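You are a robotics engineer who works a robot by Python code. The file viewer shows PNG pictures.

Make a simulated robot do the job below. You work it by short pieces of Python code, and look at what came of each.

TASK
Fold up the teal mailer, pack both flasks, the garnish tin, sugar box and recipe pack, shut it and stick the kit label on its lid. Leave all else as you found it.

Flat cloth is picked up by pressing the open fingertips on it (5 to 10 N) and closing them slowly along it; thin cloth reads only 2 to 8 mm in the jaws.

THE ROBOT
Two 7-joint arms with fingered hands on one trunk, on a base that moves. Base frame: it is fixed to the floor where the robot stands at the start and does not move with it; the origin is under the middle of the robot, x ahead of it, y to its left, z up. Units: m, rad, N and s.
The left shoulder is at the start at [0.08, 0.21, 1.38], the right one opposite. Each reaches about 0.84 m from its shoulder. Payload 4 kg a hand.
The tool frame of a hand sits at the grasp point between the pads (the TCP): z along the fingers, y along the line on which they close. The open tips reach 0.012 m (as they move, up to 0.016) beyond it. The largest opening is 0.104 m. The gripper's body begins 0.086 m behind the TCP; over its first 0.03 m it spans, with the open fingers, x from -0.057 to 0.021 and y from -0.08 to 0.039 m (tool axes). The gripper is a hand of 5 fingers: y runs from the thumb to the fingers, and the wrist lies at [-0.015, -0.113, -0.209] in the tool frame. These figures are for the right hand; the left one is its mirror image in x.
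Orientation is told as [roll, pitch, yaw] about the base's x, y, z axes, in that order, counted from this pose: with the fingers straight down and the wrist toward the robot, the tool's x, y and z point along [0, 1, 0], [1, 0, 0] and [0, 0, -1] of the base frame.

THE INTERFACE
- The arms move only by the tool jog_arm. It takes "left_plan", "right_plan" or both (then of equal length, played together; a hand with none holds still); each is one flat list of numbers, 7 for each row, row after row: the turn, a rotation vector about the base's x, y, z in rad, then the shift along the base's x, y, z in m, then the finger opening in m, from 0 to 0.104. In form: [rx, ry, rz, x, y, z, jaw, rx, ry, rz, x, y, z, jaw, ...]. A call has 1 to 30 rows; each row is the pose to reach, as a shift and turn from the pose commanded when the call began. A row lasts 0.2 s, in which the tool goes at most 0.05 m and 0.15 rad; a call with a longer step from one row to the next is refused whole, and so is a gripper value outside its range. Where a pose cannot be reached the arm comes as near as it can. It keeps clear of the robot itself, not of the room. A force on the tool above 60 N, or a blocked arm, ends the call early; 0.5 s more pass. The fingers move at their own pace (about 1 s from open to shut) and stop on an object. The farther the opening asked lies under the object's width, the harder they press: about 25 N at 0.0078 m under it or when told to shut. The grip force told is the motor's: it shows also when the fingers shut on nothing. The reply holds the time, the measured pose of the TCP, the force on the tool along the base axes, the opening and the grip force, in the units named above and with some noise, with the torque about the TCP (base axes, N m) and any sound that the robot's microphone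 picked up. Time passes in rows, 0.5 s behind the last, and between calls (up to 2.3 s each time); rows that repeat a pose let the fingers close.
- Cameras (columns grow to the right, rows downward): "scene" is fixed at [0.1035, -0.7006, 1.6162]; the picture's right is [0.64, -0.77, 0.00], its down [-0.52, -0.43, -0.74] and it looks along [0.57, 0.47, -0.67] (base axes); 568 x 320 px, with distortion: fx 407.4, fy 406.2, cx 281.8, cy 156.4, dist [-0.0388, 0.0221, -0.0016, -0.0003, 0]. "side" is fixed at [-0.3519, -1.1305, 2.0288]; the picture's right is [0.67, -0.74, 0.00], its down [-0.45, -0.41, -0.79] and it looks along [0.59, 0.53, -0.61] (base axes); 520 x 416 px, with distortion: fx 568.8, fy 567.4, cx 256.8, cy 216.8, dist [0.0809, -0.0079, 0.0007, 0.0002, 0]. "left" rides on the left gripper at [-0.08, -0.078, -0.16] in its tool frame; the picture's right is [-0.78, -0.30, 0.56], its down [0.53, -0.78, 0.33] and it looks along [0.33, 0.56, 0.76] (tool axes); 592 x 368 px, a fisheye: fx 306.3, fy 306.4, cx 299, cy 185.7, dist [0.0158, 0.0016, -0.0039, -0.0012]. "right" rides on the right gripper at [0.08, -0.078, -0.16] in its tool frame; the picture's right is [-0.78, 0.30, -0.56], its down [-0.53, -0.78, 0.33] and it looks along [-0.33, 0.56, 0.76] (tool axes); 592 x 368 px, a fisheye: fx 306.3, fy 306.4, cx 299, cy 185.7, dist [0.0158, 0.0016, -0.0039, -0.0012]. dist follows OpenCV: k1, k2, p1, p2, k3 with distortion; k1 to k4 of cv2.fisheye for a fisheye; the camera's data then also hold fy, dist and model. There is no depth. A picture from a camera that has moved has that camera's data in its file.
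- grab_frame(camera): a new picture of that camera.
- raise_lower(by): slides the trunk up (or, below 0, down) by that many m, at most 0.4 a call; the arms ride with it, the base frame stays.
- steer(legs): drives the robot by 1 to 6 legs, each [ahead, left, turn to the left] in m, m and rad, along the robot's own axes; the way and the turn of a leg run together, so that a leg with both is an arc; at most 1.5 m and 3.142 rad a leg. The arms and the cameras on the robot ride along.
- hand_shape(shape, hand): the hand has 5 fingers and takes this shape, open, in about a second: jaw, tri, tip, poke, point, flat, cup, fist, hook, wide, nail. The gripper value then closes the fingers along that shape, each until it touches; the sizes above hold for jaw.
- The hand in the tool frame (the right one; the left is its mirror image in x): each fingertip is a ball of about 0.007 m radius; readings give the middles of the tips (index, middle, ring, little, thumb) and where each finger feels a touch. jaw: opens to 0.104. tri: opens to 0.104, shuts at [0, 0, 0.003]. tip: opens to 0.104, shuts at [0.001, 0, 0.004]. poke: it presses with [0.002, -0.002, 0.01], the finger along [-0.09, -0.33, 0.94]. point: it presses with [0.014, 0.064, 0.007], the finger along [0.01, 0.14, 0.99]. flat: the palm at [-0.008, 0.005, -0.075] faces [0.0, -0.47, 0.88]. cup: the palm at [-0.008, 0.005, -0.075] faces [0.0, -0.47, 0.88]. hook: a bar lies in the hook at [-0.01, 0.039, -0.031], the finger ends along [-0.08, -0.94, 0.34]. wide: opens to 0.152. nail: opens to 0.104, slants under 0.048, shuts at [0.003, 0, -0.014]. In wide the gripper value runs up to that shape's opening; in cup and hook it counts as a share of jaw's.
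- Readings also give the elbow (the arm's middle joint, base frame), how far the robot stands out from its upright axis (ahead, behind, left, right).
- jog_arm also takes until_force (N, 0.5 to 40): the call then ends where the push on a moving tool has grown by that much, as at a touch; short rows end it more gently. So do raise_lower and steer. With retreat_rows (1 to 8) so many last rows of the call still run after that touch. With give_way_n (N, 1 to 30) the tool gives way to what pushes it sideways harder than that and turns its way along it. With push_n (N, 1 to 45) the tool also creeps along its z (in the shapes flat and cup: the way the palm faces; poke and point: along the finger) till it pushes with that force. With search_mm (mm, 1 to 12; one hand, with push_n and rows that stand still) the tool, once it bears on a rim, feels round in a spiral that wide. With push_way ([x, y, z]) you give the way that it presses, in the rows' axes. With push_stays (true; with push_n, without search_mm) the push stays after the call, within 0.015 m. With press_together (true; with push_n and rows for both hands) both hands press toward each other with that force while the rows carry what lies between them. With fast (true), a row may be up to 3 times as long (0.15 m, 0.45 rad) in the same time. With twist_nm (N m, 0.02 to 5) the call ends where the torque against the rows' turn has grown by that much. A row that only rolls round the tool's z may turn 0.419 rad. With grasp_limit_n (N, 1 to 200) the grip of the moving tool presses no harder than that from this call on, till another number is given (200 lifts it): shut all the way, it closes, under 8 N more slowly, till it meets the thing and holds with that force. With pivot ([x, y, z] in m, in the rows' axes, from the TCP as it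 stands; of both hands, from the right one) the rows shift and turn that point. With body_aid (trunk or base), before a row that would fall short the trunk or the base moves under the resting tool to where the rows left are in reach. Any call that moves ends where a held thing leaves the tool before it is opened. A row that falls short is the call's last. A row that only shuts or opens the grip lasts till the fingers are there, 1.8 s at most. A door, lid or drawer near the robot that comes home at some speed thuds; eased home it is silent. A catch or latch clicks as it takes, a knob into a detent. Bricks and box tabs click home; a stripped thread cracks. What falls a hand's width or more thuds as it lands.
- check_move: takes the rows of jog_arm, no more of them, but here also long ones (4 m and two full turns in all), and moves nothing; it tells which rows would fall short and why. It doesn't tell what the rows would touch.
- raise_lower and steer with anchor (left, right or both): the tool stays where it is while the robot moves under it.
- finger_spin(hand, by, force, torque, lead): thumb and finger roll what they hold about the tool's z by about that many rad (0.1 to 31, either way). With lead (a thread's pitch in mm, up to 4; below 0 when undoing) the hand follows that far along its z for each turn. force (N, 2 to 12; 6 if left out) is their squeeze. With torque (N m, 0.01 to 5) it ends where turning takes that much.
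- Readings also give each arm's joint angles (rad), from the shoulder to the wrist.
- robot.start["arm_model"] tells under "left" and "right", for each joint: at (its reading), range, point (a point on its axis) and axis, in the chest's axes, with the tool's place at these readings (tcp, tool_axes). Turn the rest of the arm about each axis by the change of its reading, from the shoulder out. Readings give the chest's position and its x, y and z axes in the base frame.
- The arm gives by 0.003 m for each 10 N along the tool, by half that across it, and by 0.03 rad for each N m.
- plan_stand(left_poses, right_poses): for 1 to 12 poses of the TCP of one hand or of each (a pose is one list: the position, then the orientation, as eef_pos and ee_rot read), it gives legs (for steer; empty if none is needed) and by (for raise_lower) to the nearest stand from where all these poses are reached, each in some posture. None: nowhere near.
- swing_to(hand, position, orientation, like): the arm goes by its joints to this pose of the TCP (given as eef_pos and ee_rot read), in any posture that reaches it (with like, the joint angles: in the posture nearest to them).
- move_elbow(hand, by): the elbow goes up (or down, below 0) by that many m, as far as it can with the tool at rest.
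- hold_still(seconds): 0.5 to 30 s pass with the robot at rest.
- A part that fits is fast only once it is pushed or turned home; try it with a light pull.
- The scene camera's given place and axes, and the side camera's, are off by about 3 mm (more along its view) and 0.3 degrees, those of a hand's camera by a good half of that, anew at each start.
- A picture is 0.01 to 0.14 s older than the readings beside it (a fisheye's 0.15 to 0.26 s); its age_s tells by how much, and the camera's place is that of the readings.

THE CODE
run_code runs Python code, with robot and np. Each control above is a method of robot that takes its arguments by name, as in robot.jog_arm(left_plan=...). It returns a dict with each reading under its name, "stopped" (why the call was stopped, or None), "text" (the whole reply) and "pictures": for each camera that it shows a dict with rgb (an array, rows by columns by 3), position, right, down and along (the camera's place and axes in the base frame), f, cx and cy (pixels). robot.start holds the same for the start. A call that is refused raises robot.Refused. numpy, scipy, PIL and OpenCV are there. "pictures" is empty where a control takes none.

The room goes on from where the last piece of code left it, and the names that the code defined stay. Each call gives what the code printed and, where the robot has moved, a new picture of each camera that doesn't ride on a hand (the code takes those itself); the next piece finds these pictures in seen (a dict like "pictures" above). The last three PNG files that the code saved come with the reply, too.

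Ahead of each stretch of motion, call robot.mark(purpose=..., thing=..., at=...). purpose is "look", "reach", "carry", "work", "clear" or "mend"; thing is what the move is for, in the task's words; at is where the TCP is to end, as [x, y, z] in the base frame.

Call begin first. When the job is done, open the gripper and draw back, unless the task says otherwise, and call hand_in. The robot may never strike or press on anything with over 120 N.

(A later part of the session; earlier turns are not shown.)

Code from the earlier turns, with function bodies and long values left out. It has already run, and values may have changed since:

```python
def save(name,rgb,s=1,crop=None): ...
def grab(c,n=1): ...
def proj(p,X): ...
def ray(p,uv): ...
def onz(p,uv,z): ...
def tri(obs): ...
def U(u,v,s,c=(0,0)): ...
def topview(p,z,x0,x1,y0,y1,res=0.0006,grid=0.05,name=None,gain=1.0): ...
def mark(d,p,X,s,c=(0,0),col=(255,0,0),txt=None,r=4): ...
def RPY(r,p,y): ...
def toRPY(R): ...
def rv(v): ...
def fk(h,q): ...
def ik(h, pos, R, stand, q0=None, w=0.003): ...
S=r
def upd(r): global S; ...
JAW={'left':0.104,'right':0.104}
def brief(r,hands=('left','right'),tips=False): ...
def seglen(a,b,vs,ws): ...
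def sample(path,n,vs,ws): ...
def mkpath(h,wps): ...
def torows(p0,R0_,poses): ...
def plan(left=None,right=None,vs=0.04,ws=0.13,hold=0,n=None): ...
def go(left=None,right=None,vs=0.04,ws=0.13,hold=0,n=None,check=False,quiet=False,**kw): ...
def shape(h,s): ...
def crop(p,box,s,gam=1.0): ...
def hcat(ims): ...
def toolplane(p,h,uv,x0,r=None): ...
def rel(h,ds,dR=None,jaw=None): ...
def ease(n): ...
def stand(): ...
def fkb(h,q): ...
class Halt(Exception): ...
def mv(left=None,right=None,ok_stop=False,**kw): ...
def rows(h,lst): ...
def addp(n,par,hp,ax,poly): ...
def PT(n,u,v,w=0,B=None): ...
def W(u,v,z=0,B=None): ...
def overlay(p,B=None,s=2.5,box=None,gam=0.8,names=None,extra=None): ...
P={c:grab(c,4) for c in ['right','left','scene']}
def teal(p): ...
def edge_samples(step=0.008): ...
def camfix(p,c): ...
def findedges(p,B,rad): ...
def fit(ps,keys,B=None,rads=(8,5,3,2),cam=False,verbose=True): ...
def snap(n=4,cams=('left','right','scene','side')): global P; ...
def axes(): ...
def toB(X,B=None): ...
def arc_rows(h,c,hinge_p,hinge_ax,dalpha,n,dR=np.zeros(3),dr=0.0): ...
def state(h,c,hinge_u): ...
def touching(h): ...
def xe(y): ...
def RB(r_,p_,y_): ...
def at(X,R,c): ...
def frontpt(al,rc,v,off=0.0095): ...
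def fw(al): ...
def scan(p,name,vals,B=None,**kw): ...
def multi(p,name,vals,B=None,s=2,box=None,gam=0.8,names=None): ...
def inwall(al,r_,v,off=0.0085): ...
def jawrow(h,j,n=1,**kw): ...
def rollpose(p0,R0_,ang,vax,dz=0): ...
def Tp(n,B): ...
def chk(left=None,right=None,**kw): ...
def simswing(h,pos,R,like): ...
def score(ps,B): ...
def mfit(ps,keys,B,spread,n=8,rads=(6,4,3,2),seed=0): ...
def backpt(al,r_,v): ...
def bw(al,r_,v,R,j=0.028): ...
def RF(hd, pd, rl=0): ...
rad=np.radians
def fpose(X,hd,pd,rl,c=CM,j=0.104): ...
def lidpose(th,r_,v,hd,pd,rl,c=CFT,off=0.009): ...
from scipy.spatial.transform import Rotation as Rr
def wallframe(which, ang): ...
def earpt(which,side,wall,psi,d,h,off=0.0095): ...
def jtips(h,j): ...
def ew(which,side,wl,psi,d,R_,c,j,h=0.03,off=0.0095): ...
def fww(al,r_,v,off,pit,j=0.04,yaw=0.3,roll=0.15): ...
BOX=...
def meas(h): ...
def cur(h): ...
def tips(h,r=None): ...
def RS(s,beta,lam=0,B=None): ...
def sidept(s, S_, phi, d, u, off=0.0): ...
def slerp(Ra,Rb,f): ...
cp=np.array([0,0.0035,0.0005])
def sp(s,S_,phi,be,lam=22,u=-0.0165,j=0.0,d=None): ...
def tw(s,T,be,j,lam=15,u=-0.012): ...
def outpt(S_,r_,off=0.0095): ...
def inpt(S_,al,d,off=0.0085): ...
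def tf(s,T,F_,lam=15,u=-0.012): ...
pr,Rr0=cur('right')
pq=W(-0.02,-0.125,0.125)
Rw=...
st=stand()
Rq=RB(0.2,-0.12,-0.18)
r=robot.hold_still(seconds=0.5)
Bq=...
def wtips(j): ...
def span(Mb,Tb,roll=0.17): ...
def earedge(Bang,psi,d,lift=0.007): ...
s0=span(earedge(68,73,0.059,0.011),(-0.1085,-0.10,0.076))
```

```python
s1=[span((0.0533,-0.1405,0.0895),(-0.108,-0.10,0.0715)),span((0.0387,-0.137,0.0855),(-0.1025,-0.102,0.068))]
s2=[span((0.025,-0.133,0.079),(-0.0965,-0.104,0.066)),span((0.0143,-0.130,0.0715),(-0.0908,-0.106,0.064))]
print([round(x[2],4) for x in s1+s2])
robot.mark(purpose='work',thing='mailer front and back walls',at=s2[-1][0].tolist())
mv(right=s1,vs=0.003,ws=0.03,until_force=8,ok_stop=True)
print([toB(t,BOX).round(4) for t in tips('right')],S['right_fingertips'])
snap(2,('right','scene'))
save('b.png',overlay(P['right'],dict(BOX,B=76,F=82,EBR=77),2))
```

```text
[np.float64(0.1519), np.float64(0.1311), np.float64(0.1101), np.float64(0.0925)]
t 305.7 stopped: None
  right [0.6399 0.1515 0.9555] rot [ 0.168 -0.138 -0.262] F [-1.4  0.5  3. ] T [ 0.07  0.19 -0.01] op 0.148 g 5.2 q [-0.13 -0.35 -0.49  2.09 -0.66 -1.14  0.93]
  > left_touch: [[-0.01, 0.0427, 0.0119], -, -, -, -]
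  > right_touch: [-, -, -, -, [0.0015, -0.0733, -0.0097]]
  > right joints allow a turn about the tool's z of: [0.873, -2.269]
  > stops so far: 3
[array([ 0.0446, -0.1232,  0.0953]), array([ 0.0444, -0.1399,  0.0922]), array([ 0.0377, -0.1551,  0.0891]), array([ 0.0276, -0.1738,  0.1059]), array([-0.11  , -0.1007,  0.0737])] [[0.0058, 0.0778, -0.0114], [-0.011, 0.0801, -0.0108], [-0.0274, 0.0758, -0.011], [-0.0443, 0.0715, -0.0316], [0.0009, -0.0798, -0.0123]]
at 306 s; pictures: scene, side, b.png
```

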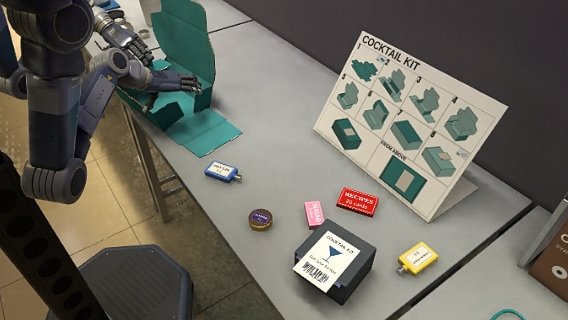

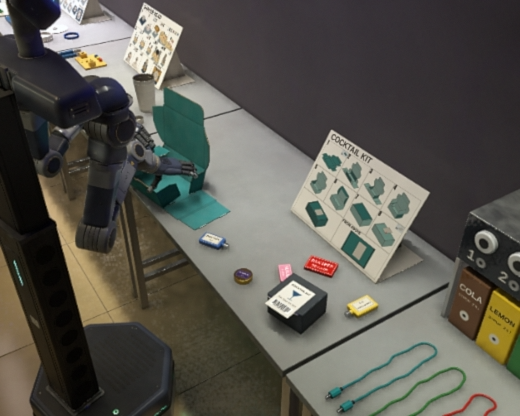

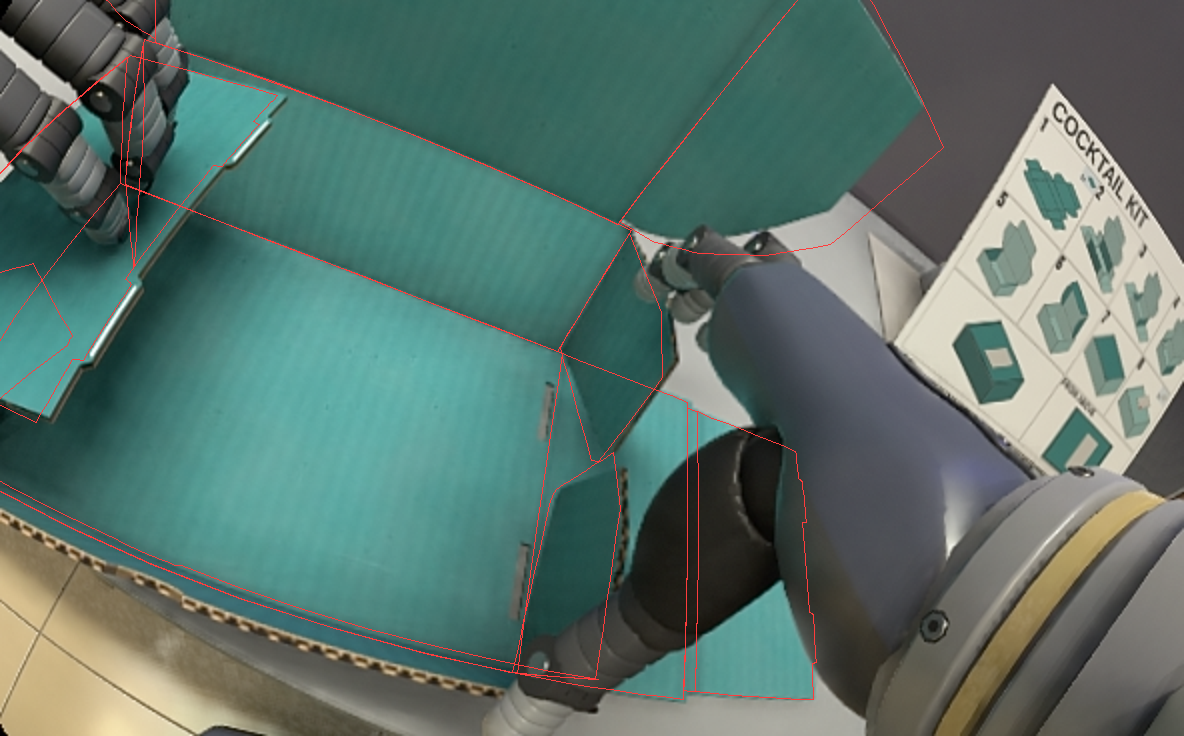

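```python
pl,Rl=meas('left')
r=robot.jog_arm(left_plan=[0,0,0,0,0,0.0025,0.065]*2); upd(r); brief(r,hands=('left',))
s1=[span((0.050,-0.1405,0.0885),(-0.106,-0.10,0.070))]
mv(right=s1,vs=0.003,ws=0.03,hold=2,grasp_limit_n=25,ok_stop=True)
print([toB(t,BOX).round(4) for t in tips('right')],S['right_fingertips'])
snap(2,('right','scene'))
save('b.png',overlay(P['right'],dict(BOX,B=70,F=80,EBR=74),2))
```

```text
t 308.1 stopped: None
  left [0.6768 0.3571 0.9725] rot [ 0.278 -0.287 -1.651] F [0.2 1.6 0.7] T [-0.02 -0.02 -0.02] op 0.0651 g 0.0 q [ 0.81  0.15 -0.56  1.72  1.08 -1.77 -1.7 ]
  > left_touch: [[-0.0106, 0.0417, 0.0118], -, -, -, [-0.0012, -0.0344, 0.0041]]
  > right_touch: [-, [-0.0146, 0.0751, 0.0028], -, -, [0.0022, -0.0578, -0.0092]]
  > left joints allow a turn about the tool's z of: [3.84, -1.396]
  > stops so far: 3
t 310.0 stopped: None
  right [0.6464 0.1525 0.9508] rot [ 0.17  -0.14  -0.273] F [-0.1 -1.  -0.6] T [ 0.01  0.   -0.03] op 0.1464 g 0.1 q [-0.12 -0.33 -0.49  2.07 -0.66 -1.13  0.94]
  > left_mean force: [-0.43, 0.51, 1.59]
  > left_touch: [[-0.01, 0.0427, 0.0124], -, -, -, [0.0001, -0.0334, 0.0049]]
  > right_mean force: [-0.06, 0.19, -0.29]
  > right joints allow a turn about the tool's z of: [0.873, -2.443]
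  > stops so far: 3
[array([ 0.0526, -0.1224,  0.0912]), array([ 0.0513, -0.1398,  0.0879]), array([ 0.0484, -0.1562,  0.0894]), array([ 0.0365, -0.1755,  0.1055]), array([-0.1046, -0.0991,  0.0685])] [[0.0062, 0.0796, -0.0115], [-0.0114, 0.0811, -0.011], [-0.0276, 0.0815, -0.0152], [-0.0456, 0.0757, -0.0356], [-0.0001, -0.0808, -0.0123]]
at 310 s; pictures: scene, side, b.png
```

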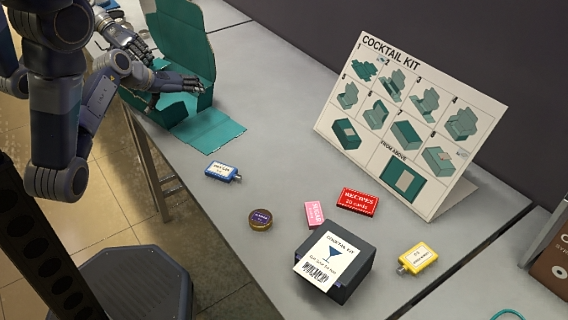

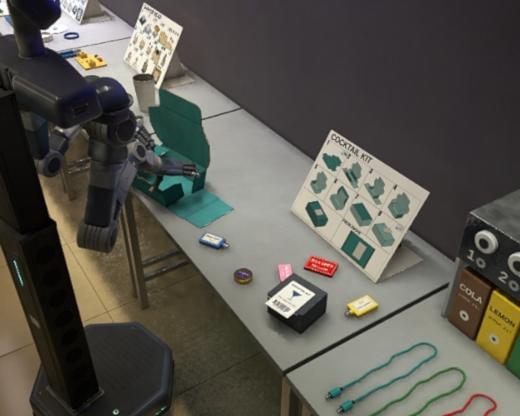

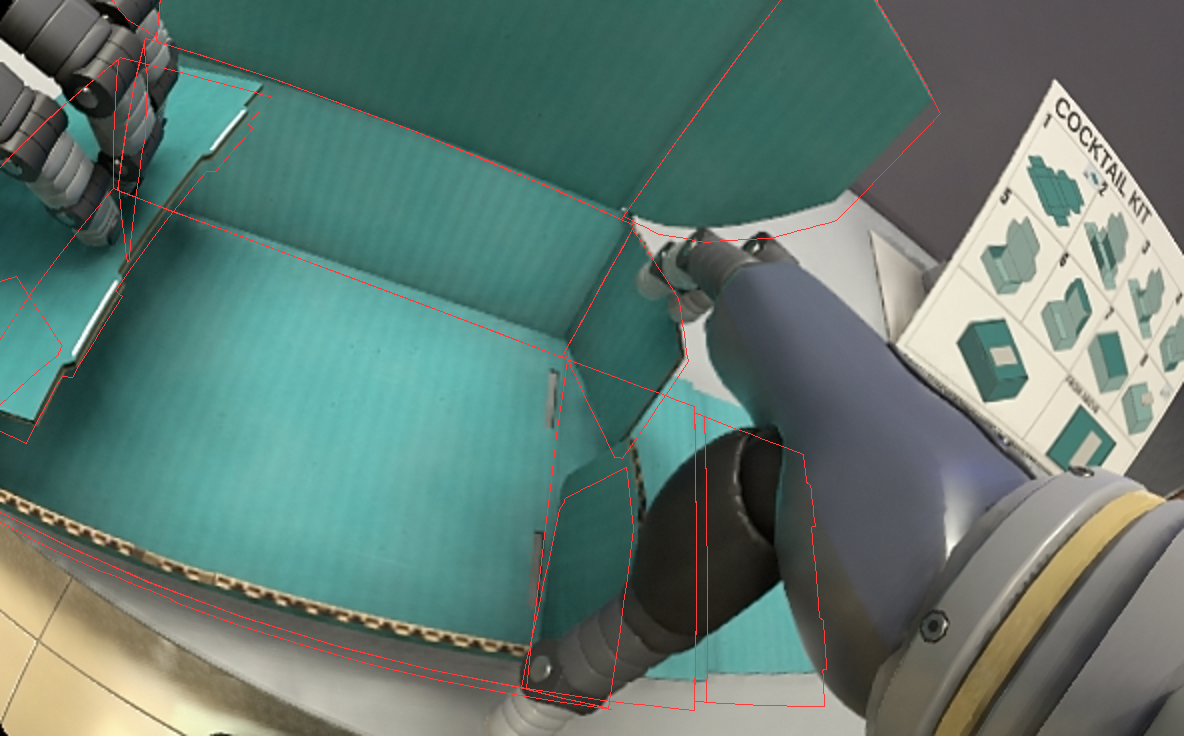

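```python
snap(3)
Bq=mfit([P['right'],P['scene'],P['side']],['F','B','Lid','EFR','EBR','x','y','yaw'],dict(BOX,x=0.686,y=0.263,yaw=-0.06,F=81,B=74,EBR=76),{'F':2,'B':2,'Lid':2,'EFR':2,'EBR':2,'x':0.002,'y':0.001,'yaw':0.01},n=6)
Bq=mfit([P['right'],P['left']],['SL','IL'],Bq,{'SL':2,'IL':3},n=3)
save('b.png',overlay(P['right'],Bq,2))
save('c.png',overlay(P['left'],Bq,2))
print([toB(t,Bq).round(4) for t in tips('right')]);print([toB(t,Bq).round(4) for t in tips('left')])
```

```text
634 {'F': 83.388, 'B': 72.4644, 'Lid': 17.3093, 'EFR': 90.2827, 'EBR': 74.5705, 'x': 0.6848, 'y': 0.2596, 'yaw': -0.0385}
186 {'SL': 91.7509, 'IL': 45.3938}
[array([ 0.0417, -0.1224,  0.0912]), array([ 0.0396, -0.1396,  0.0879]), array([ 0.0359, -0.1559,  0.0894]), array([ 0.0231, -0.1746,  0.1055]), array([-0.1142, -0.0916,  0.0685])]
[array([-0.0187,  0.0577,  0.0952]), array([-0.0011,  0.0579,  0.1013]), array([0.0133, 0.0583, 0.1083]), array([0.0244, 0.0616, 0.1253]), array([-0.0089,  0.135 ,  0.0751])]
at 310 s; pictures: b.png, c.png
```

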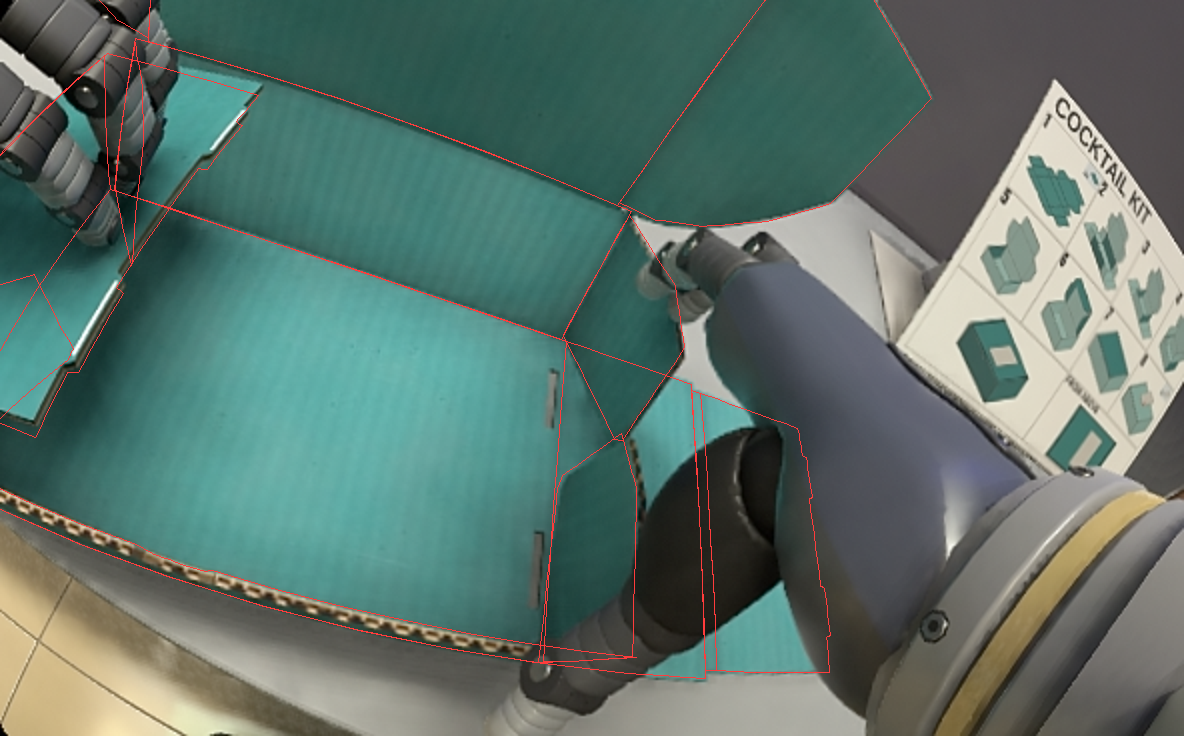

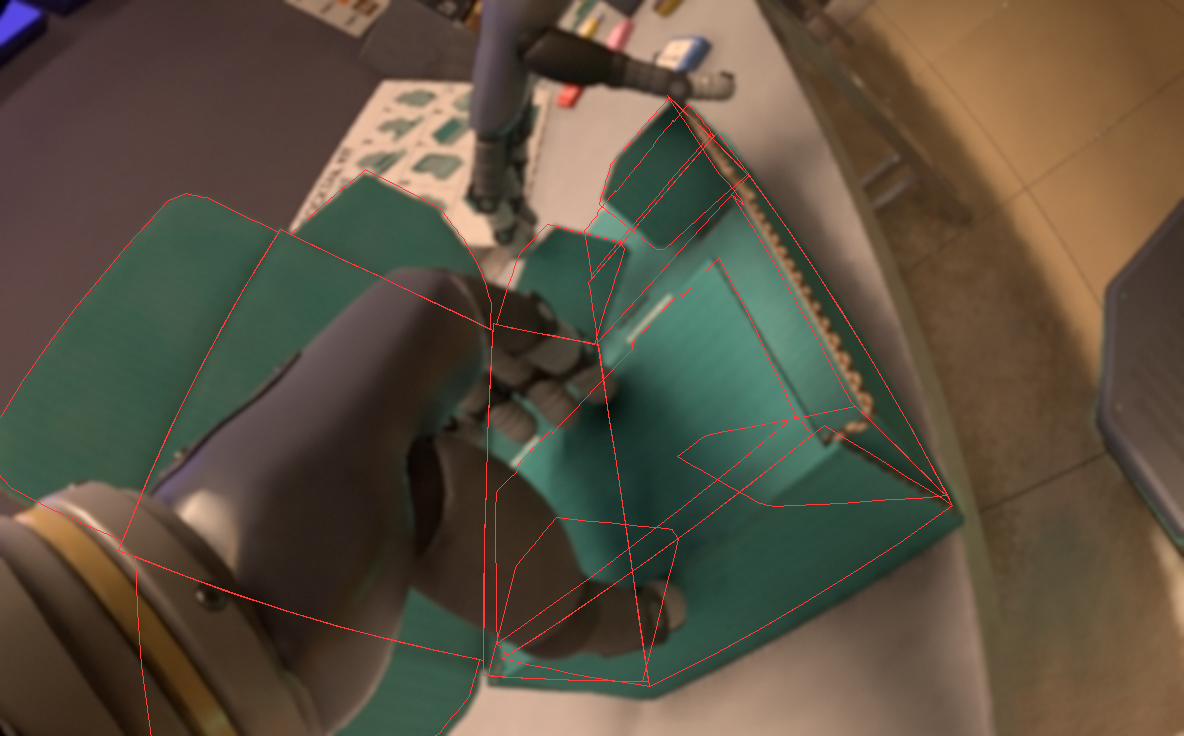

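```python
BOX=dict(Bq)
e0=earedge(72.5,74.5,0.055); print(e0)
s0=[span(e0+[0,0.001,0.006],(-0.103,-0.10,0.07),0.17),span(e0+[-0.0015,0.001,-0.001],(-0.101,-0.10,0.067),0.17)]
s1=[span(earedge(79,78,0.056,0.006)+[0,0.001,0],(-0.097,-0.102,0.065)),span(earedge(85,81,0.058,0.006)+[0,0.001,0],(-0.0935,-0.104,0.063)),span(earedge(90.5,84,0.06,0.006)+[0,0.001,0],(-0.0908,-0.106,0.062))]
print([round(x[2],4) for x in s0+s1])
mv(right=s0,vs=0.005,ws=0.03,hold=1,ok_stop=True)
print([toB(t,BOX).round(4) for t in tips('right')])
mv(right=s1,vs=0.0025,ws=0.03,hold=1,ok_stop=True,until_force=10)
print([toB(t,BOX).round(4) for t in tips('right')],S['right_fingertips'])
snap(3)
Bq=mfit([P['right'],P['scene'],P['side']],['F','B','Lid','EFR','EBR','x','y','yaw'],dict(BOX,F=89,B=88,EBR=82),{'F':2,'B':2,'Lid':4,'EFR':2,'EBR':2,'x':0.002,'y':0.001,'yaw':0.01},n=5)
save('b.png',overlay(P['right'],Bq,2))
save('c.png',overlay(P['left'],Bq,2))
```

```text
[ 0.0501 -0.1393  0.0904]
[np.float64(0.1446), np.float64(0.1406), np.float64(0.1254), np.float64(0.1095), np.float64(0.0956)]
t 311.5 stopped: None
  right [0.6567 0.1476 0.9552] rot [ 0.167 -0.164 -0.215] F [-0.8  0.3  1.8] T [ 0.04  0.1  -0.04] op 0.1439 g 4.8 q [-0.12 -0.33 -0.43  2.07 -0.59 -1.07  0.84]
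  > left_touch: [[-0.0089, 0.0318, 0.012], -, -, -, [-0.0016, -0.0225, 0.0074]]
  > right_touch: [-, -, -, -, [-0.0003, -0.0629, -0.0138]]
  > right joints allow a turn about the tool's z of: [1.047, -2.269]
  > stops so far: 3
[array([ 0.0506, -0.1211,  0.0974]), array([ 0.0473, -0.1384,  0.0916]), array([ 0.0423, -0.1533,  0.0888]), array([ 0.0301, -0.17  ,  0.1045]), array([-0.0985, -0.1007,  0.0686])]
t 313.4 stopped: None
  right [0.6439 0.1474 0.9539] rot [ 0.161 -0.138 -0.153] F [-0.6  0.  -0.7] T [0.   0.01 0.  ] op 0.1015 g 12.9 q [-0.14 -0.36 -0.4   2.1  -0.51 -1.06  0.75]
  > left_touch: [[-0.0091, 0.0435, 0.0112], -, -, -, -]
  > right joints allow a turn about the tool's z of: [1.047, -2.269]
  > stops so far: 3
[array([ 0.0158, -0.1129,  0.074 ]), array([ 0.0169, -0.1299,  0.0733]), array([ 0.0146, -0.1464,  0.0735]), array([ 0.0087, -0.1639,  0.0877]), array([-0.0994, -0.1062,  0.0627])] [[0.006, 0.0519, 0.0051], [-0.0107, 0.0548, 0.0035], [-0.0271, 0.0544, 0.0006], [-0.0426, 0.0525, -0.0167], [0.0003, -0.0638, -0.0005]]
524 {'F': 83.1844, 'B': 74.4852, 'Lid': 33.8567, 'EFR': 85.3022, 'EBR': 68.4382, 'x': 0.6868, 'y': 0.2463, 'yaw': -0.0175}
at 313 s; pictures: scene, side, b.png, c.png
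```

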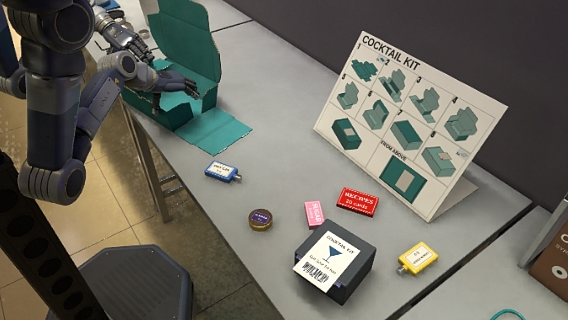

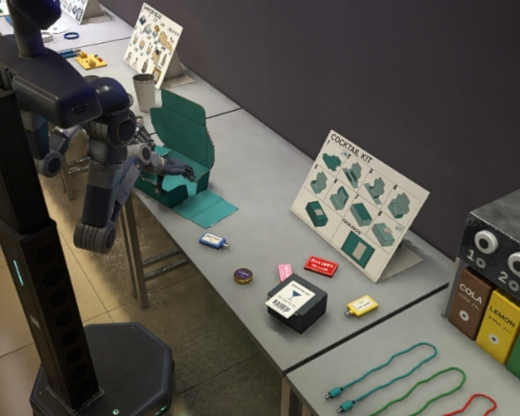

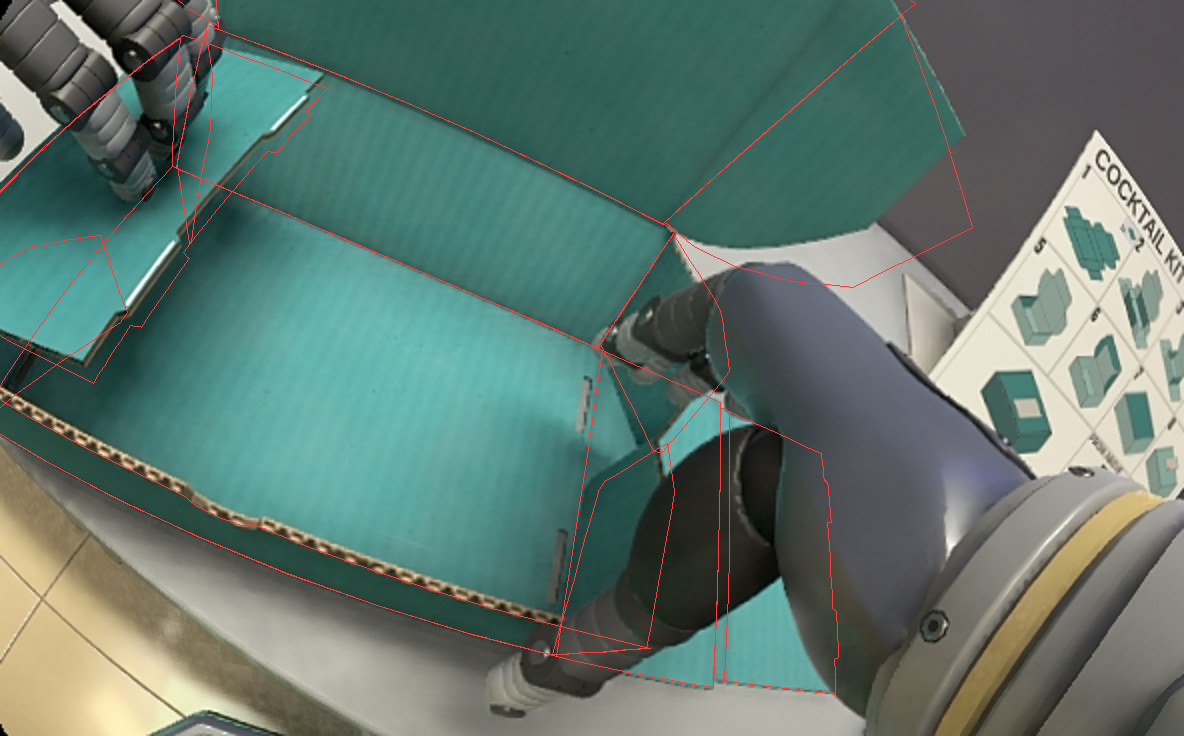

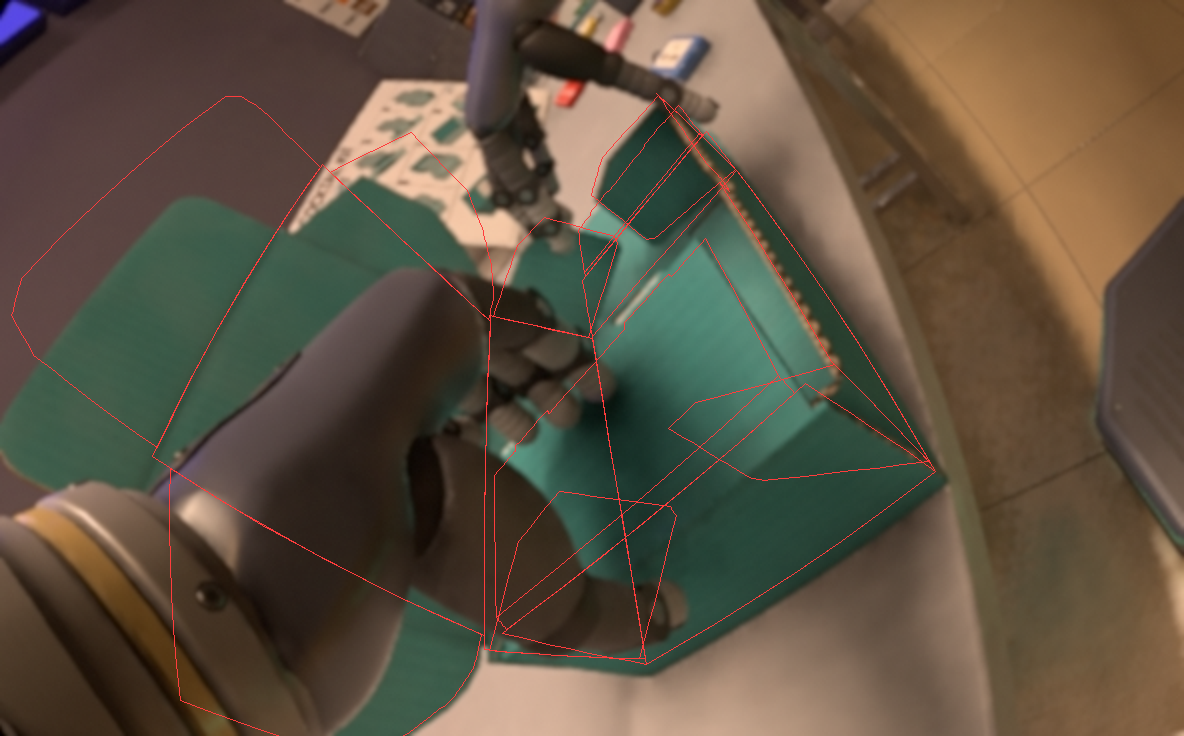

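```python
r=robot.hold_still(seconds=0.5); upd(r); brief(r,tips=True)
snap(3)
Bq=mfit([P['right'],P['scene'],P['side']],['F','B','Lid','EFR','EBR','x','y','yaw'],dict(Bq,Lid=18,B=77,EBR=75),{'F':2,'B':2,'Lid':1,'EFR':2,'EBR':3,'x':0.002,'y':0.001,'yaw':0.01},n=6)
save('b.png',overlay(P['right'],Bq,2))
save('c.png',overlay(P['left'],Bq,2))
save('a.png',overlay(P['scene'],Bq,6,(120,0,280,160)))
print([toB(t,Bq).round(4) for t in tips('right')]);print([toB(t,Bq).round(4) for t in tips('left')]); print(JAW)
```

```text
t 313.9 stopped: None
  left [0.6775 0.3573 0.9716] rot [ 0.278 -0.288 -1.649] F [ 1.1 -0.4  2.5] T [-0.1   0.03  0.04] op 0.0652 g 0.0 q [ 0.81  0.15 -0.56  1.72  1.08 -1.77 -1.7 ]
    tips [[-0.0058, 0.0395, 0.0044], [0.0119, 0.039, 0.0042], [0.027, 0.0398, -0.0005], [0.0433, 0.042, -0.0126], [-0.0003, -0.0393, 0.0032]]
  right [0.6441 0.1473 0.9538] rot [ 0.161 -0.138 -0.153] F [ 0.6 -0.5 -0.5] T [-0.02  0.01 -0.01] op 0.0951 g 0.1 q [-0.14 -0.36 -0.4   2.1  -0.51 -1.06  0.75]
    tips [[0.0059, 0.0503, 0.0055], [-0.0112, 0.0537, 0.0044], [-0.0271, 0.0544, 0.0006], [-0.0429, 0.0545, -0.0165], [0.0007, -0.0509, 0.0038]]
  > left_mean force: [0.4, -0.33, 1.84]
  > left_touch: [[-0.0099, 0.0418, 0.0109], -, -, -, -]
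  > right_mean force: [-0.06, -0.48, 0.63]
  > stops so far: 3
612 {'F': 83.2334, 'B': 74.4628, 'Lid': 14.2506, 'EFR': 89.5618, 'EBR': 69.8247, 'x': 0.6958, 'y': 0.2442, 'yaw': 0.0603}
[array([-0.0068, -0.0978,  0.0733]), array([-0.0069, -0.1152,  0.0721]), array([-0.0098, -0.1312,  0.0734]), array([-0.0155, -0.1488,  0.0876]), array([-0.106 , -0.0818,  0.0602])]
[array([-0.0213,  0.0754,  0.0942]), array([-0.0042,  0.075 ,  0.0989]), array([0.0091, 0.0748, 0.1075]), array([0.0217, 0.0756, 0.1235]), array([-0.0058,  0.1503,  0.0744])]
{'left': np.float64(0.065), 'right': np.float64(0.09562265002252746)}
at 314 s; pictures: scene, side, b.png, c.png, a.png
```

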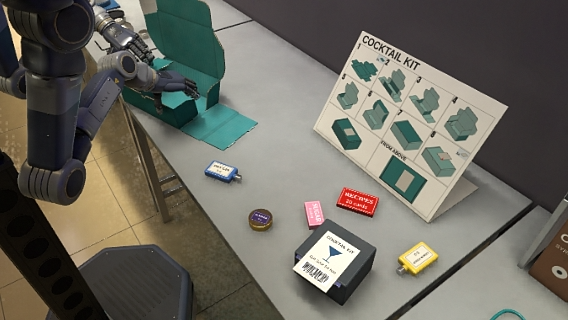

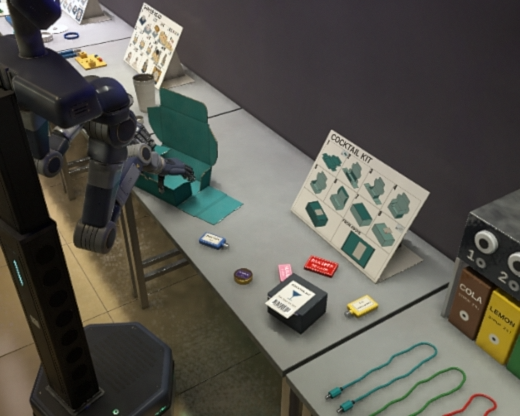

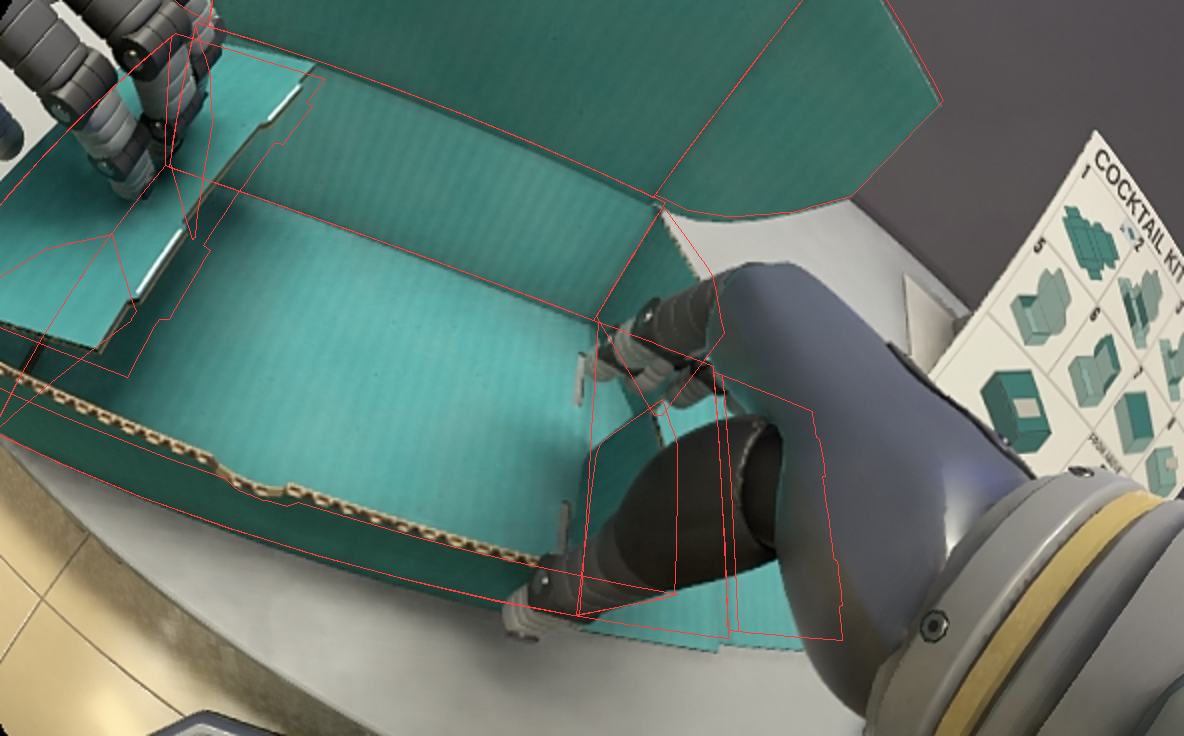

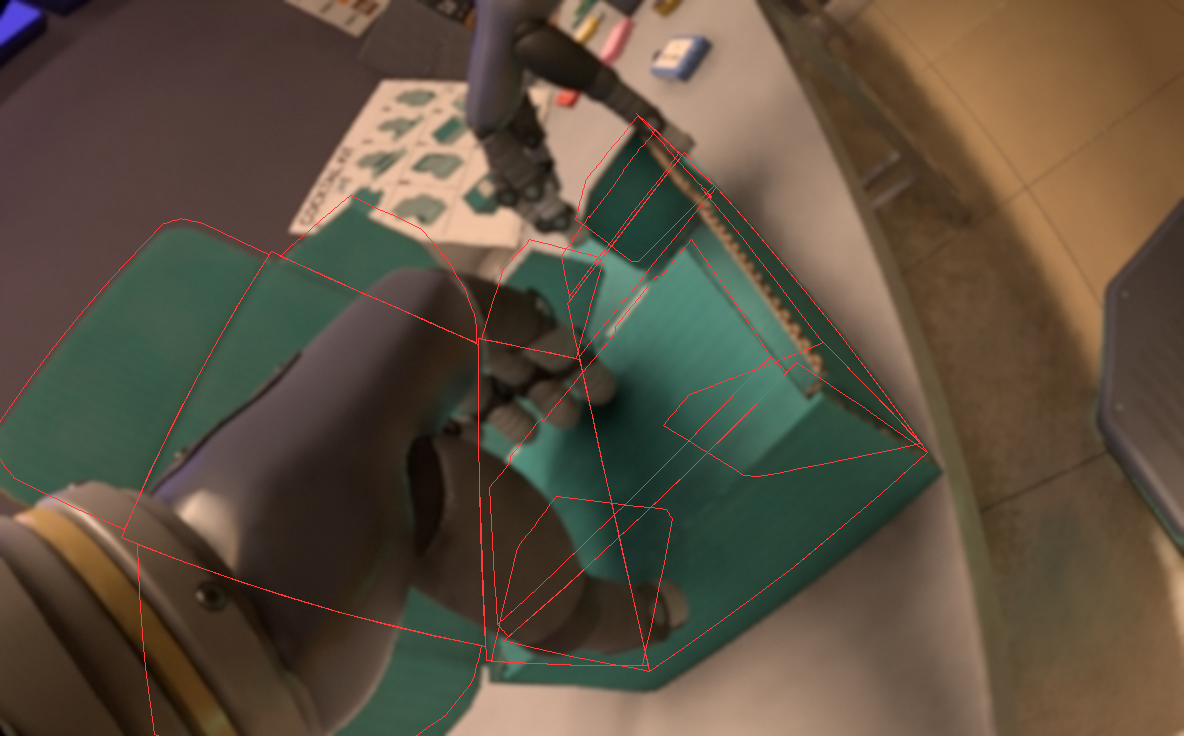

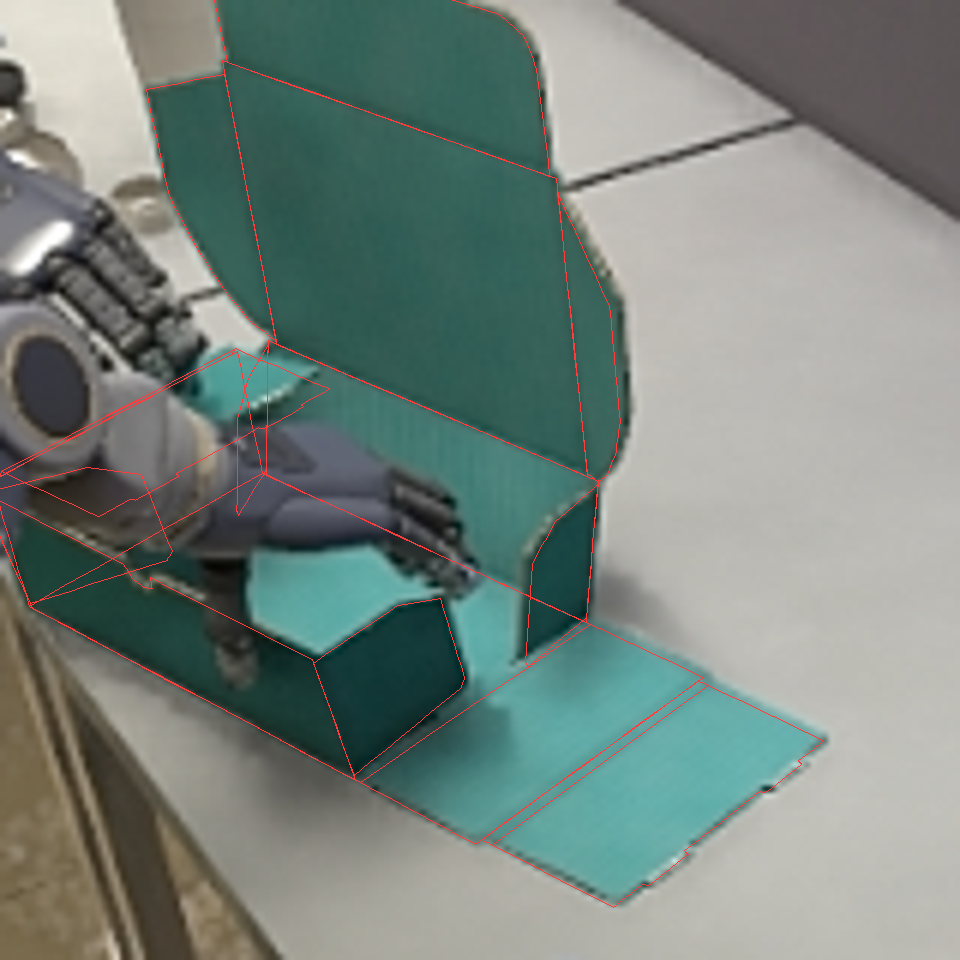

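```python
BOX=dict(Bq,Lid=15.5,EBR=72)
def earB(Bang,psi,d,h):
    o,up,nin=wallframe('B',Bang); p_=rad(psi); e=np.array([0,-1.,0])*np.cos(p_)+nin*np.sin(p_)
    return o+np.array([0,-0.1237,0])+up*h+e*d
Rpe=Rr.from_euler('z',rad(10)).as_matrix()@RS(-1,90,20)
xe_=earB(74.5,73,0.06,0.05); print(xe_)
pr,Rr0=cur('right')
Rw=[(pr+[-0.004,0,0.045],Rr0,0.095),(W(-0.02,-0.125,0.122),slerp(Rr0,Rpe,0.5),0.07),(W(*xe_)+[-0.012,0,0.05],Rpe,0.045),(W(*xe_)+[-0.004,0,0.014],Rpe,0.045)]
print(chk(right=Rw,vs=0.03))
robot.mark(purpose='reach',thing='mailer back right ear',at=W(*xe_).tolist())
mv(right=Rw,vs=0.025)
snap(3)
Bq=mfit([P['right'],P['scene'],P['side']],['F','B','Lid','EFR','EBR','x','y','yaw'],BOX,{'F':2,'B':2,'Lid':1,'EFR':2,'EBR':3,'x':0.002,'y':0.001,'yaw':0.01},n=5)
save('b.png',overlay(P['right'],Bq,2))
save('c.png',overlay(P['left'],Bq,2))
print([toB(t,Bq).round(4) for t in tips('right')])
```

```text
[ 0.0386 -0.1412  0.0635]
18 rows: every row is in reach
True
t 318.2 stopped: None
  right [0.7395 0.1072 0.9594] rot [-0.348  0.007  1.808] F [ 0.3 -1.3 -0.1] T [-0.01  0.02  0.  ] op 0.0446 g 0.0 q [-0.01  0.31  0.12  1.6   0.7  -1.77 -1.84]
  > left_touch: [[-0.0098, 0.0421, 0.0102], -, -, -, -]
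  > right joints allow a turn about the tool's z of: [3.491, -3.316]
  > stops so far: 3
690 {'F': 86.2822, 'B': 73.8345, 'Lid': 14.5899, 'EFR': 89.7399, 'EBR': 73.4893, 'x': 0.6943, 'y': 0.2456, 'yaw': 0.0742}
[array([ 0.0254, -0.1136,  0.0693]), array([ 0.0417, -0.111 ,  0.0761]), array([ 0.0547, -0.108 ,  0.0854]), array([ 0.0649, -0.1041,  0.1012]), array([ 0.0405, -0.1716,  0.0741])]
at 318 s; pictures: scene, side, b.png, c.png
```

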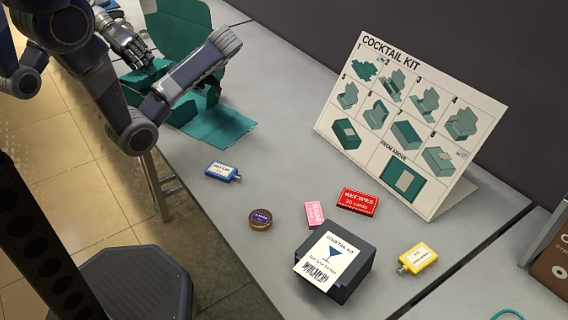

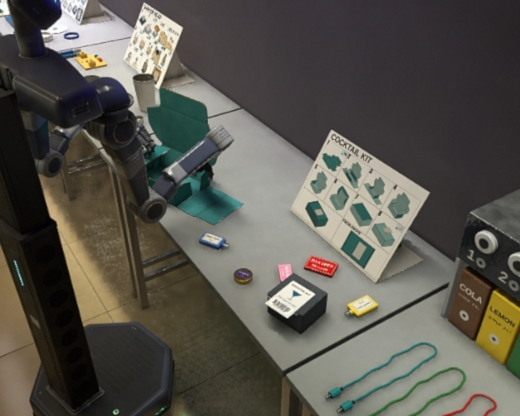

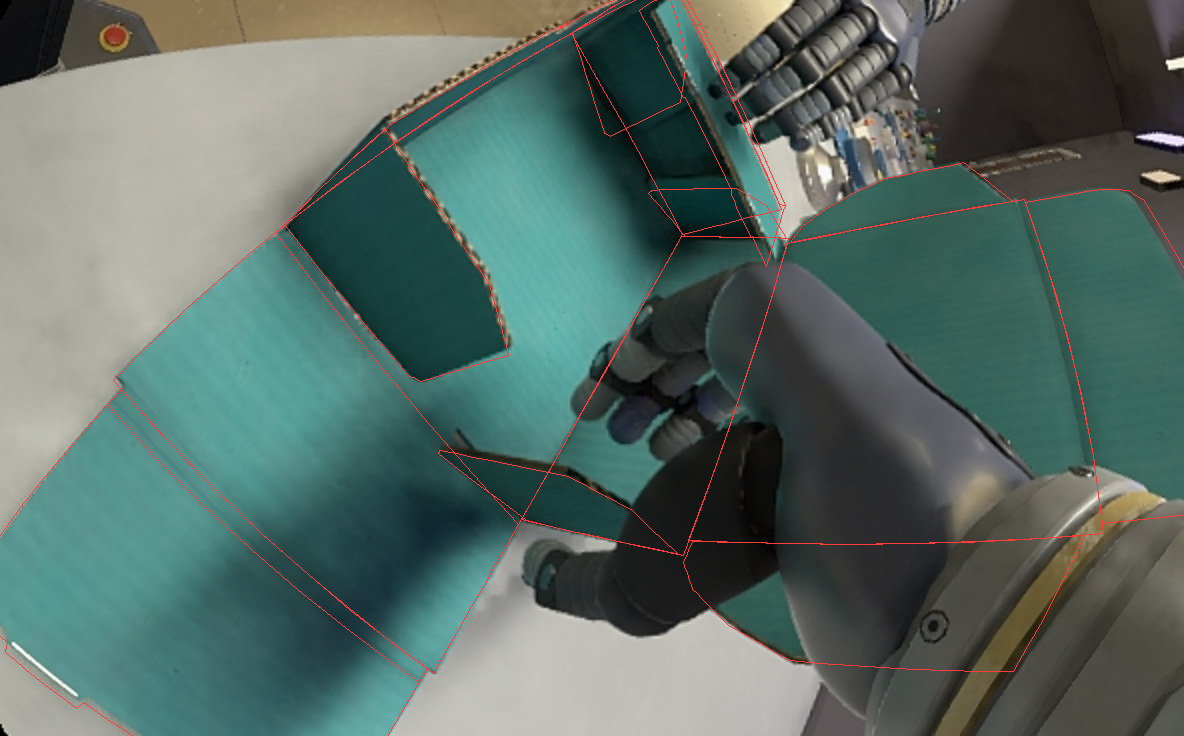

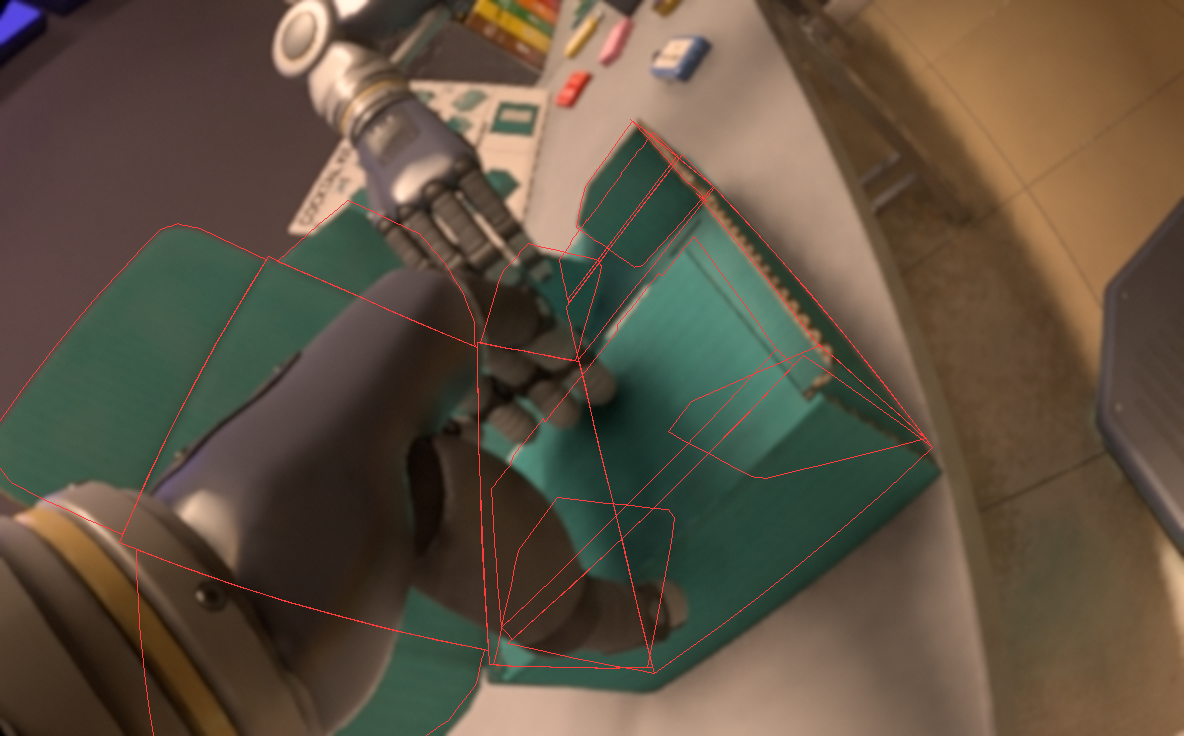

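```python
BOX=dict(Bq)
def earpose(Bang,psi,lam,dyaw,j,d=0.056,h=0.049):
    R_=Rr.from_euler('z',rad(dyaw)).as_matrix()@RS(-1,90,lam); return (at(W(*earB(Bang,psi,d,h)),R_,cp),R_,j)
mv(right=[earpose(74,76,14,11,0.03)],vs=0.01,quiet=True,grasp_limit_n=20)
jawrow('right',0.0,1)
print([toB(t,BOX).round(4) for t in tips('right')])
w_=[earpose(82,80,22,9,0.0),earpose(90,83,30,7,0.0)]
robot.mark(purpose='work',thing='mailer back wall',at=w_[-1][0].tolist())
mv(right=w_,vs=0.003,ws=0.035,until_force=10,ok_stop=True)
snap(3)
Bq=mfit([P['right'],P['scene'],P['side']],['F','B','Lid','EFR','EBR','x','y','yaw'],dict(BOX,B=89,EBR=83),{'F':2,'B':2,'Lid':3,'EFR':2,'EBR':3,'x':0.002,'y':0.001,'yaw':0.01},n=5)
save('b.png',overlay(P['right'],Bq,2))
save('c.png',overlay(P['left'],Bq,2))
save('a.png',crop(P['right'],(250,0,420,150),6,0.55))
```

```text
t 321.2 stopped: None
  right [0.746  0.1079 0.9464] rot [-0.246 -0.005  1.834] F [-0.5  0.5  0. ] T [ 0.01  0.01 -0.02] op 0.0001 g 19.7 q [-0.01  0.39  0.1   1.46  0.67 -1.81 -1.82]
  > left_mean force: [-0.02, 0.48, 1.89]
  > left_touch: [[-0.0101, 0.0436, 0.0114], -, -, -, -]
  > right_mean force: [-0.21, 0.15, 0.2]
  > right_touch: [[0.0069, -0.0006, 0.0049], [-0.0103, 0.0001, 0.0031], [-0.0281, 0.0009, 0.0013], -, [0.001, -0.0035, 0.0016]]
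  > right joints allow a turn about the tool's z of: [5.411, -2.443]
  > stops so far: 3
[array([ 0.0355, -0.1389,  0.0574]), array([ 0.0512, -0.1339,  0.0634]), array([ 0.0659, -0.1301,  0.0691]), array([ 0.0798, -0.1317,  0.0855]), array([ 0.0418, -0.1506,  0.0614])]
t 323.5 stopped: None
  right [0.7284 0.1135 0.9327] rot [-0.521  0.003  1.77 ] F [-0.9  0.4  0.2] T [-0.01  0.03 -0.03] op 0.0001 g 19.9 q [-0.02  0.11  0.13  1.69  0.75 -1.53 -1.98]
  > left_touch: [[-0.0104, 0.0421, 0.0121], -, -, -, -]
  > right_touch: [[0.0059, -0.001, 0.0036], [-0.0114, 0.0002, 0.0029], [-0.027, 0.0004, 0.0004], -, [0.0002, -0.0039, 0.0021]]
  > right joints allow a turn about the tool's z of: [1.745, -3.665]
  > stops so far: 3
698 {'F': 77.5012, 'B': 91.4957, 'Lid': 12.8558, 'EFR': 83.9456, 'EBR': 79.7099, 'x': 0.6984, 'y': 0.2412, 'yaw': 0.062}
at 323 s; pictures: scene, side, b.png, c.png, a.png
```

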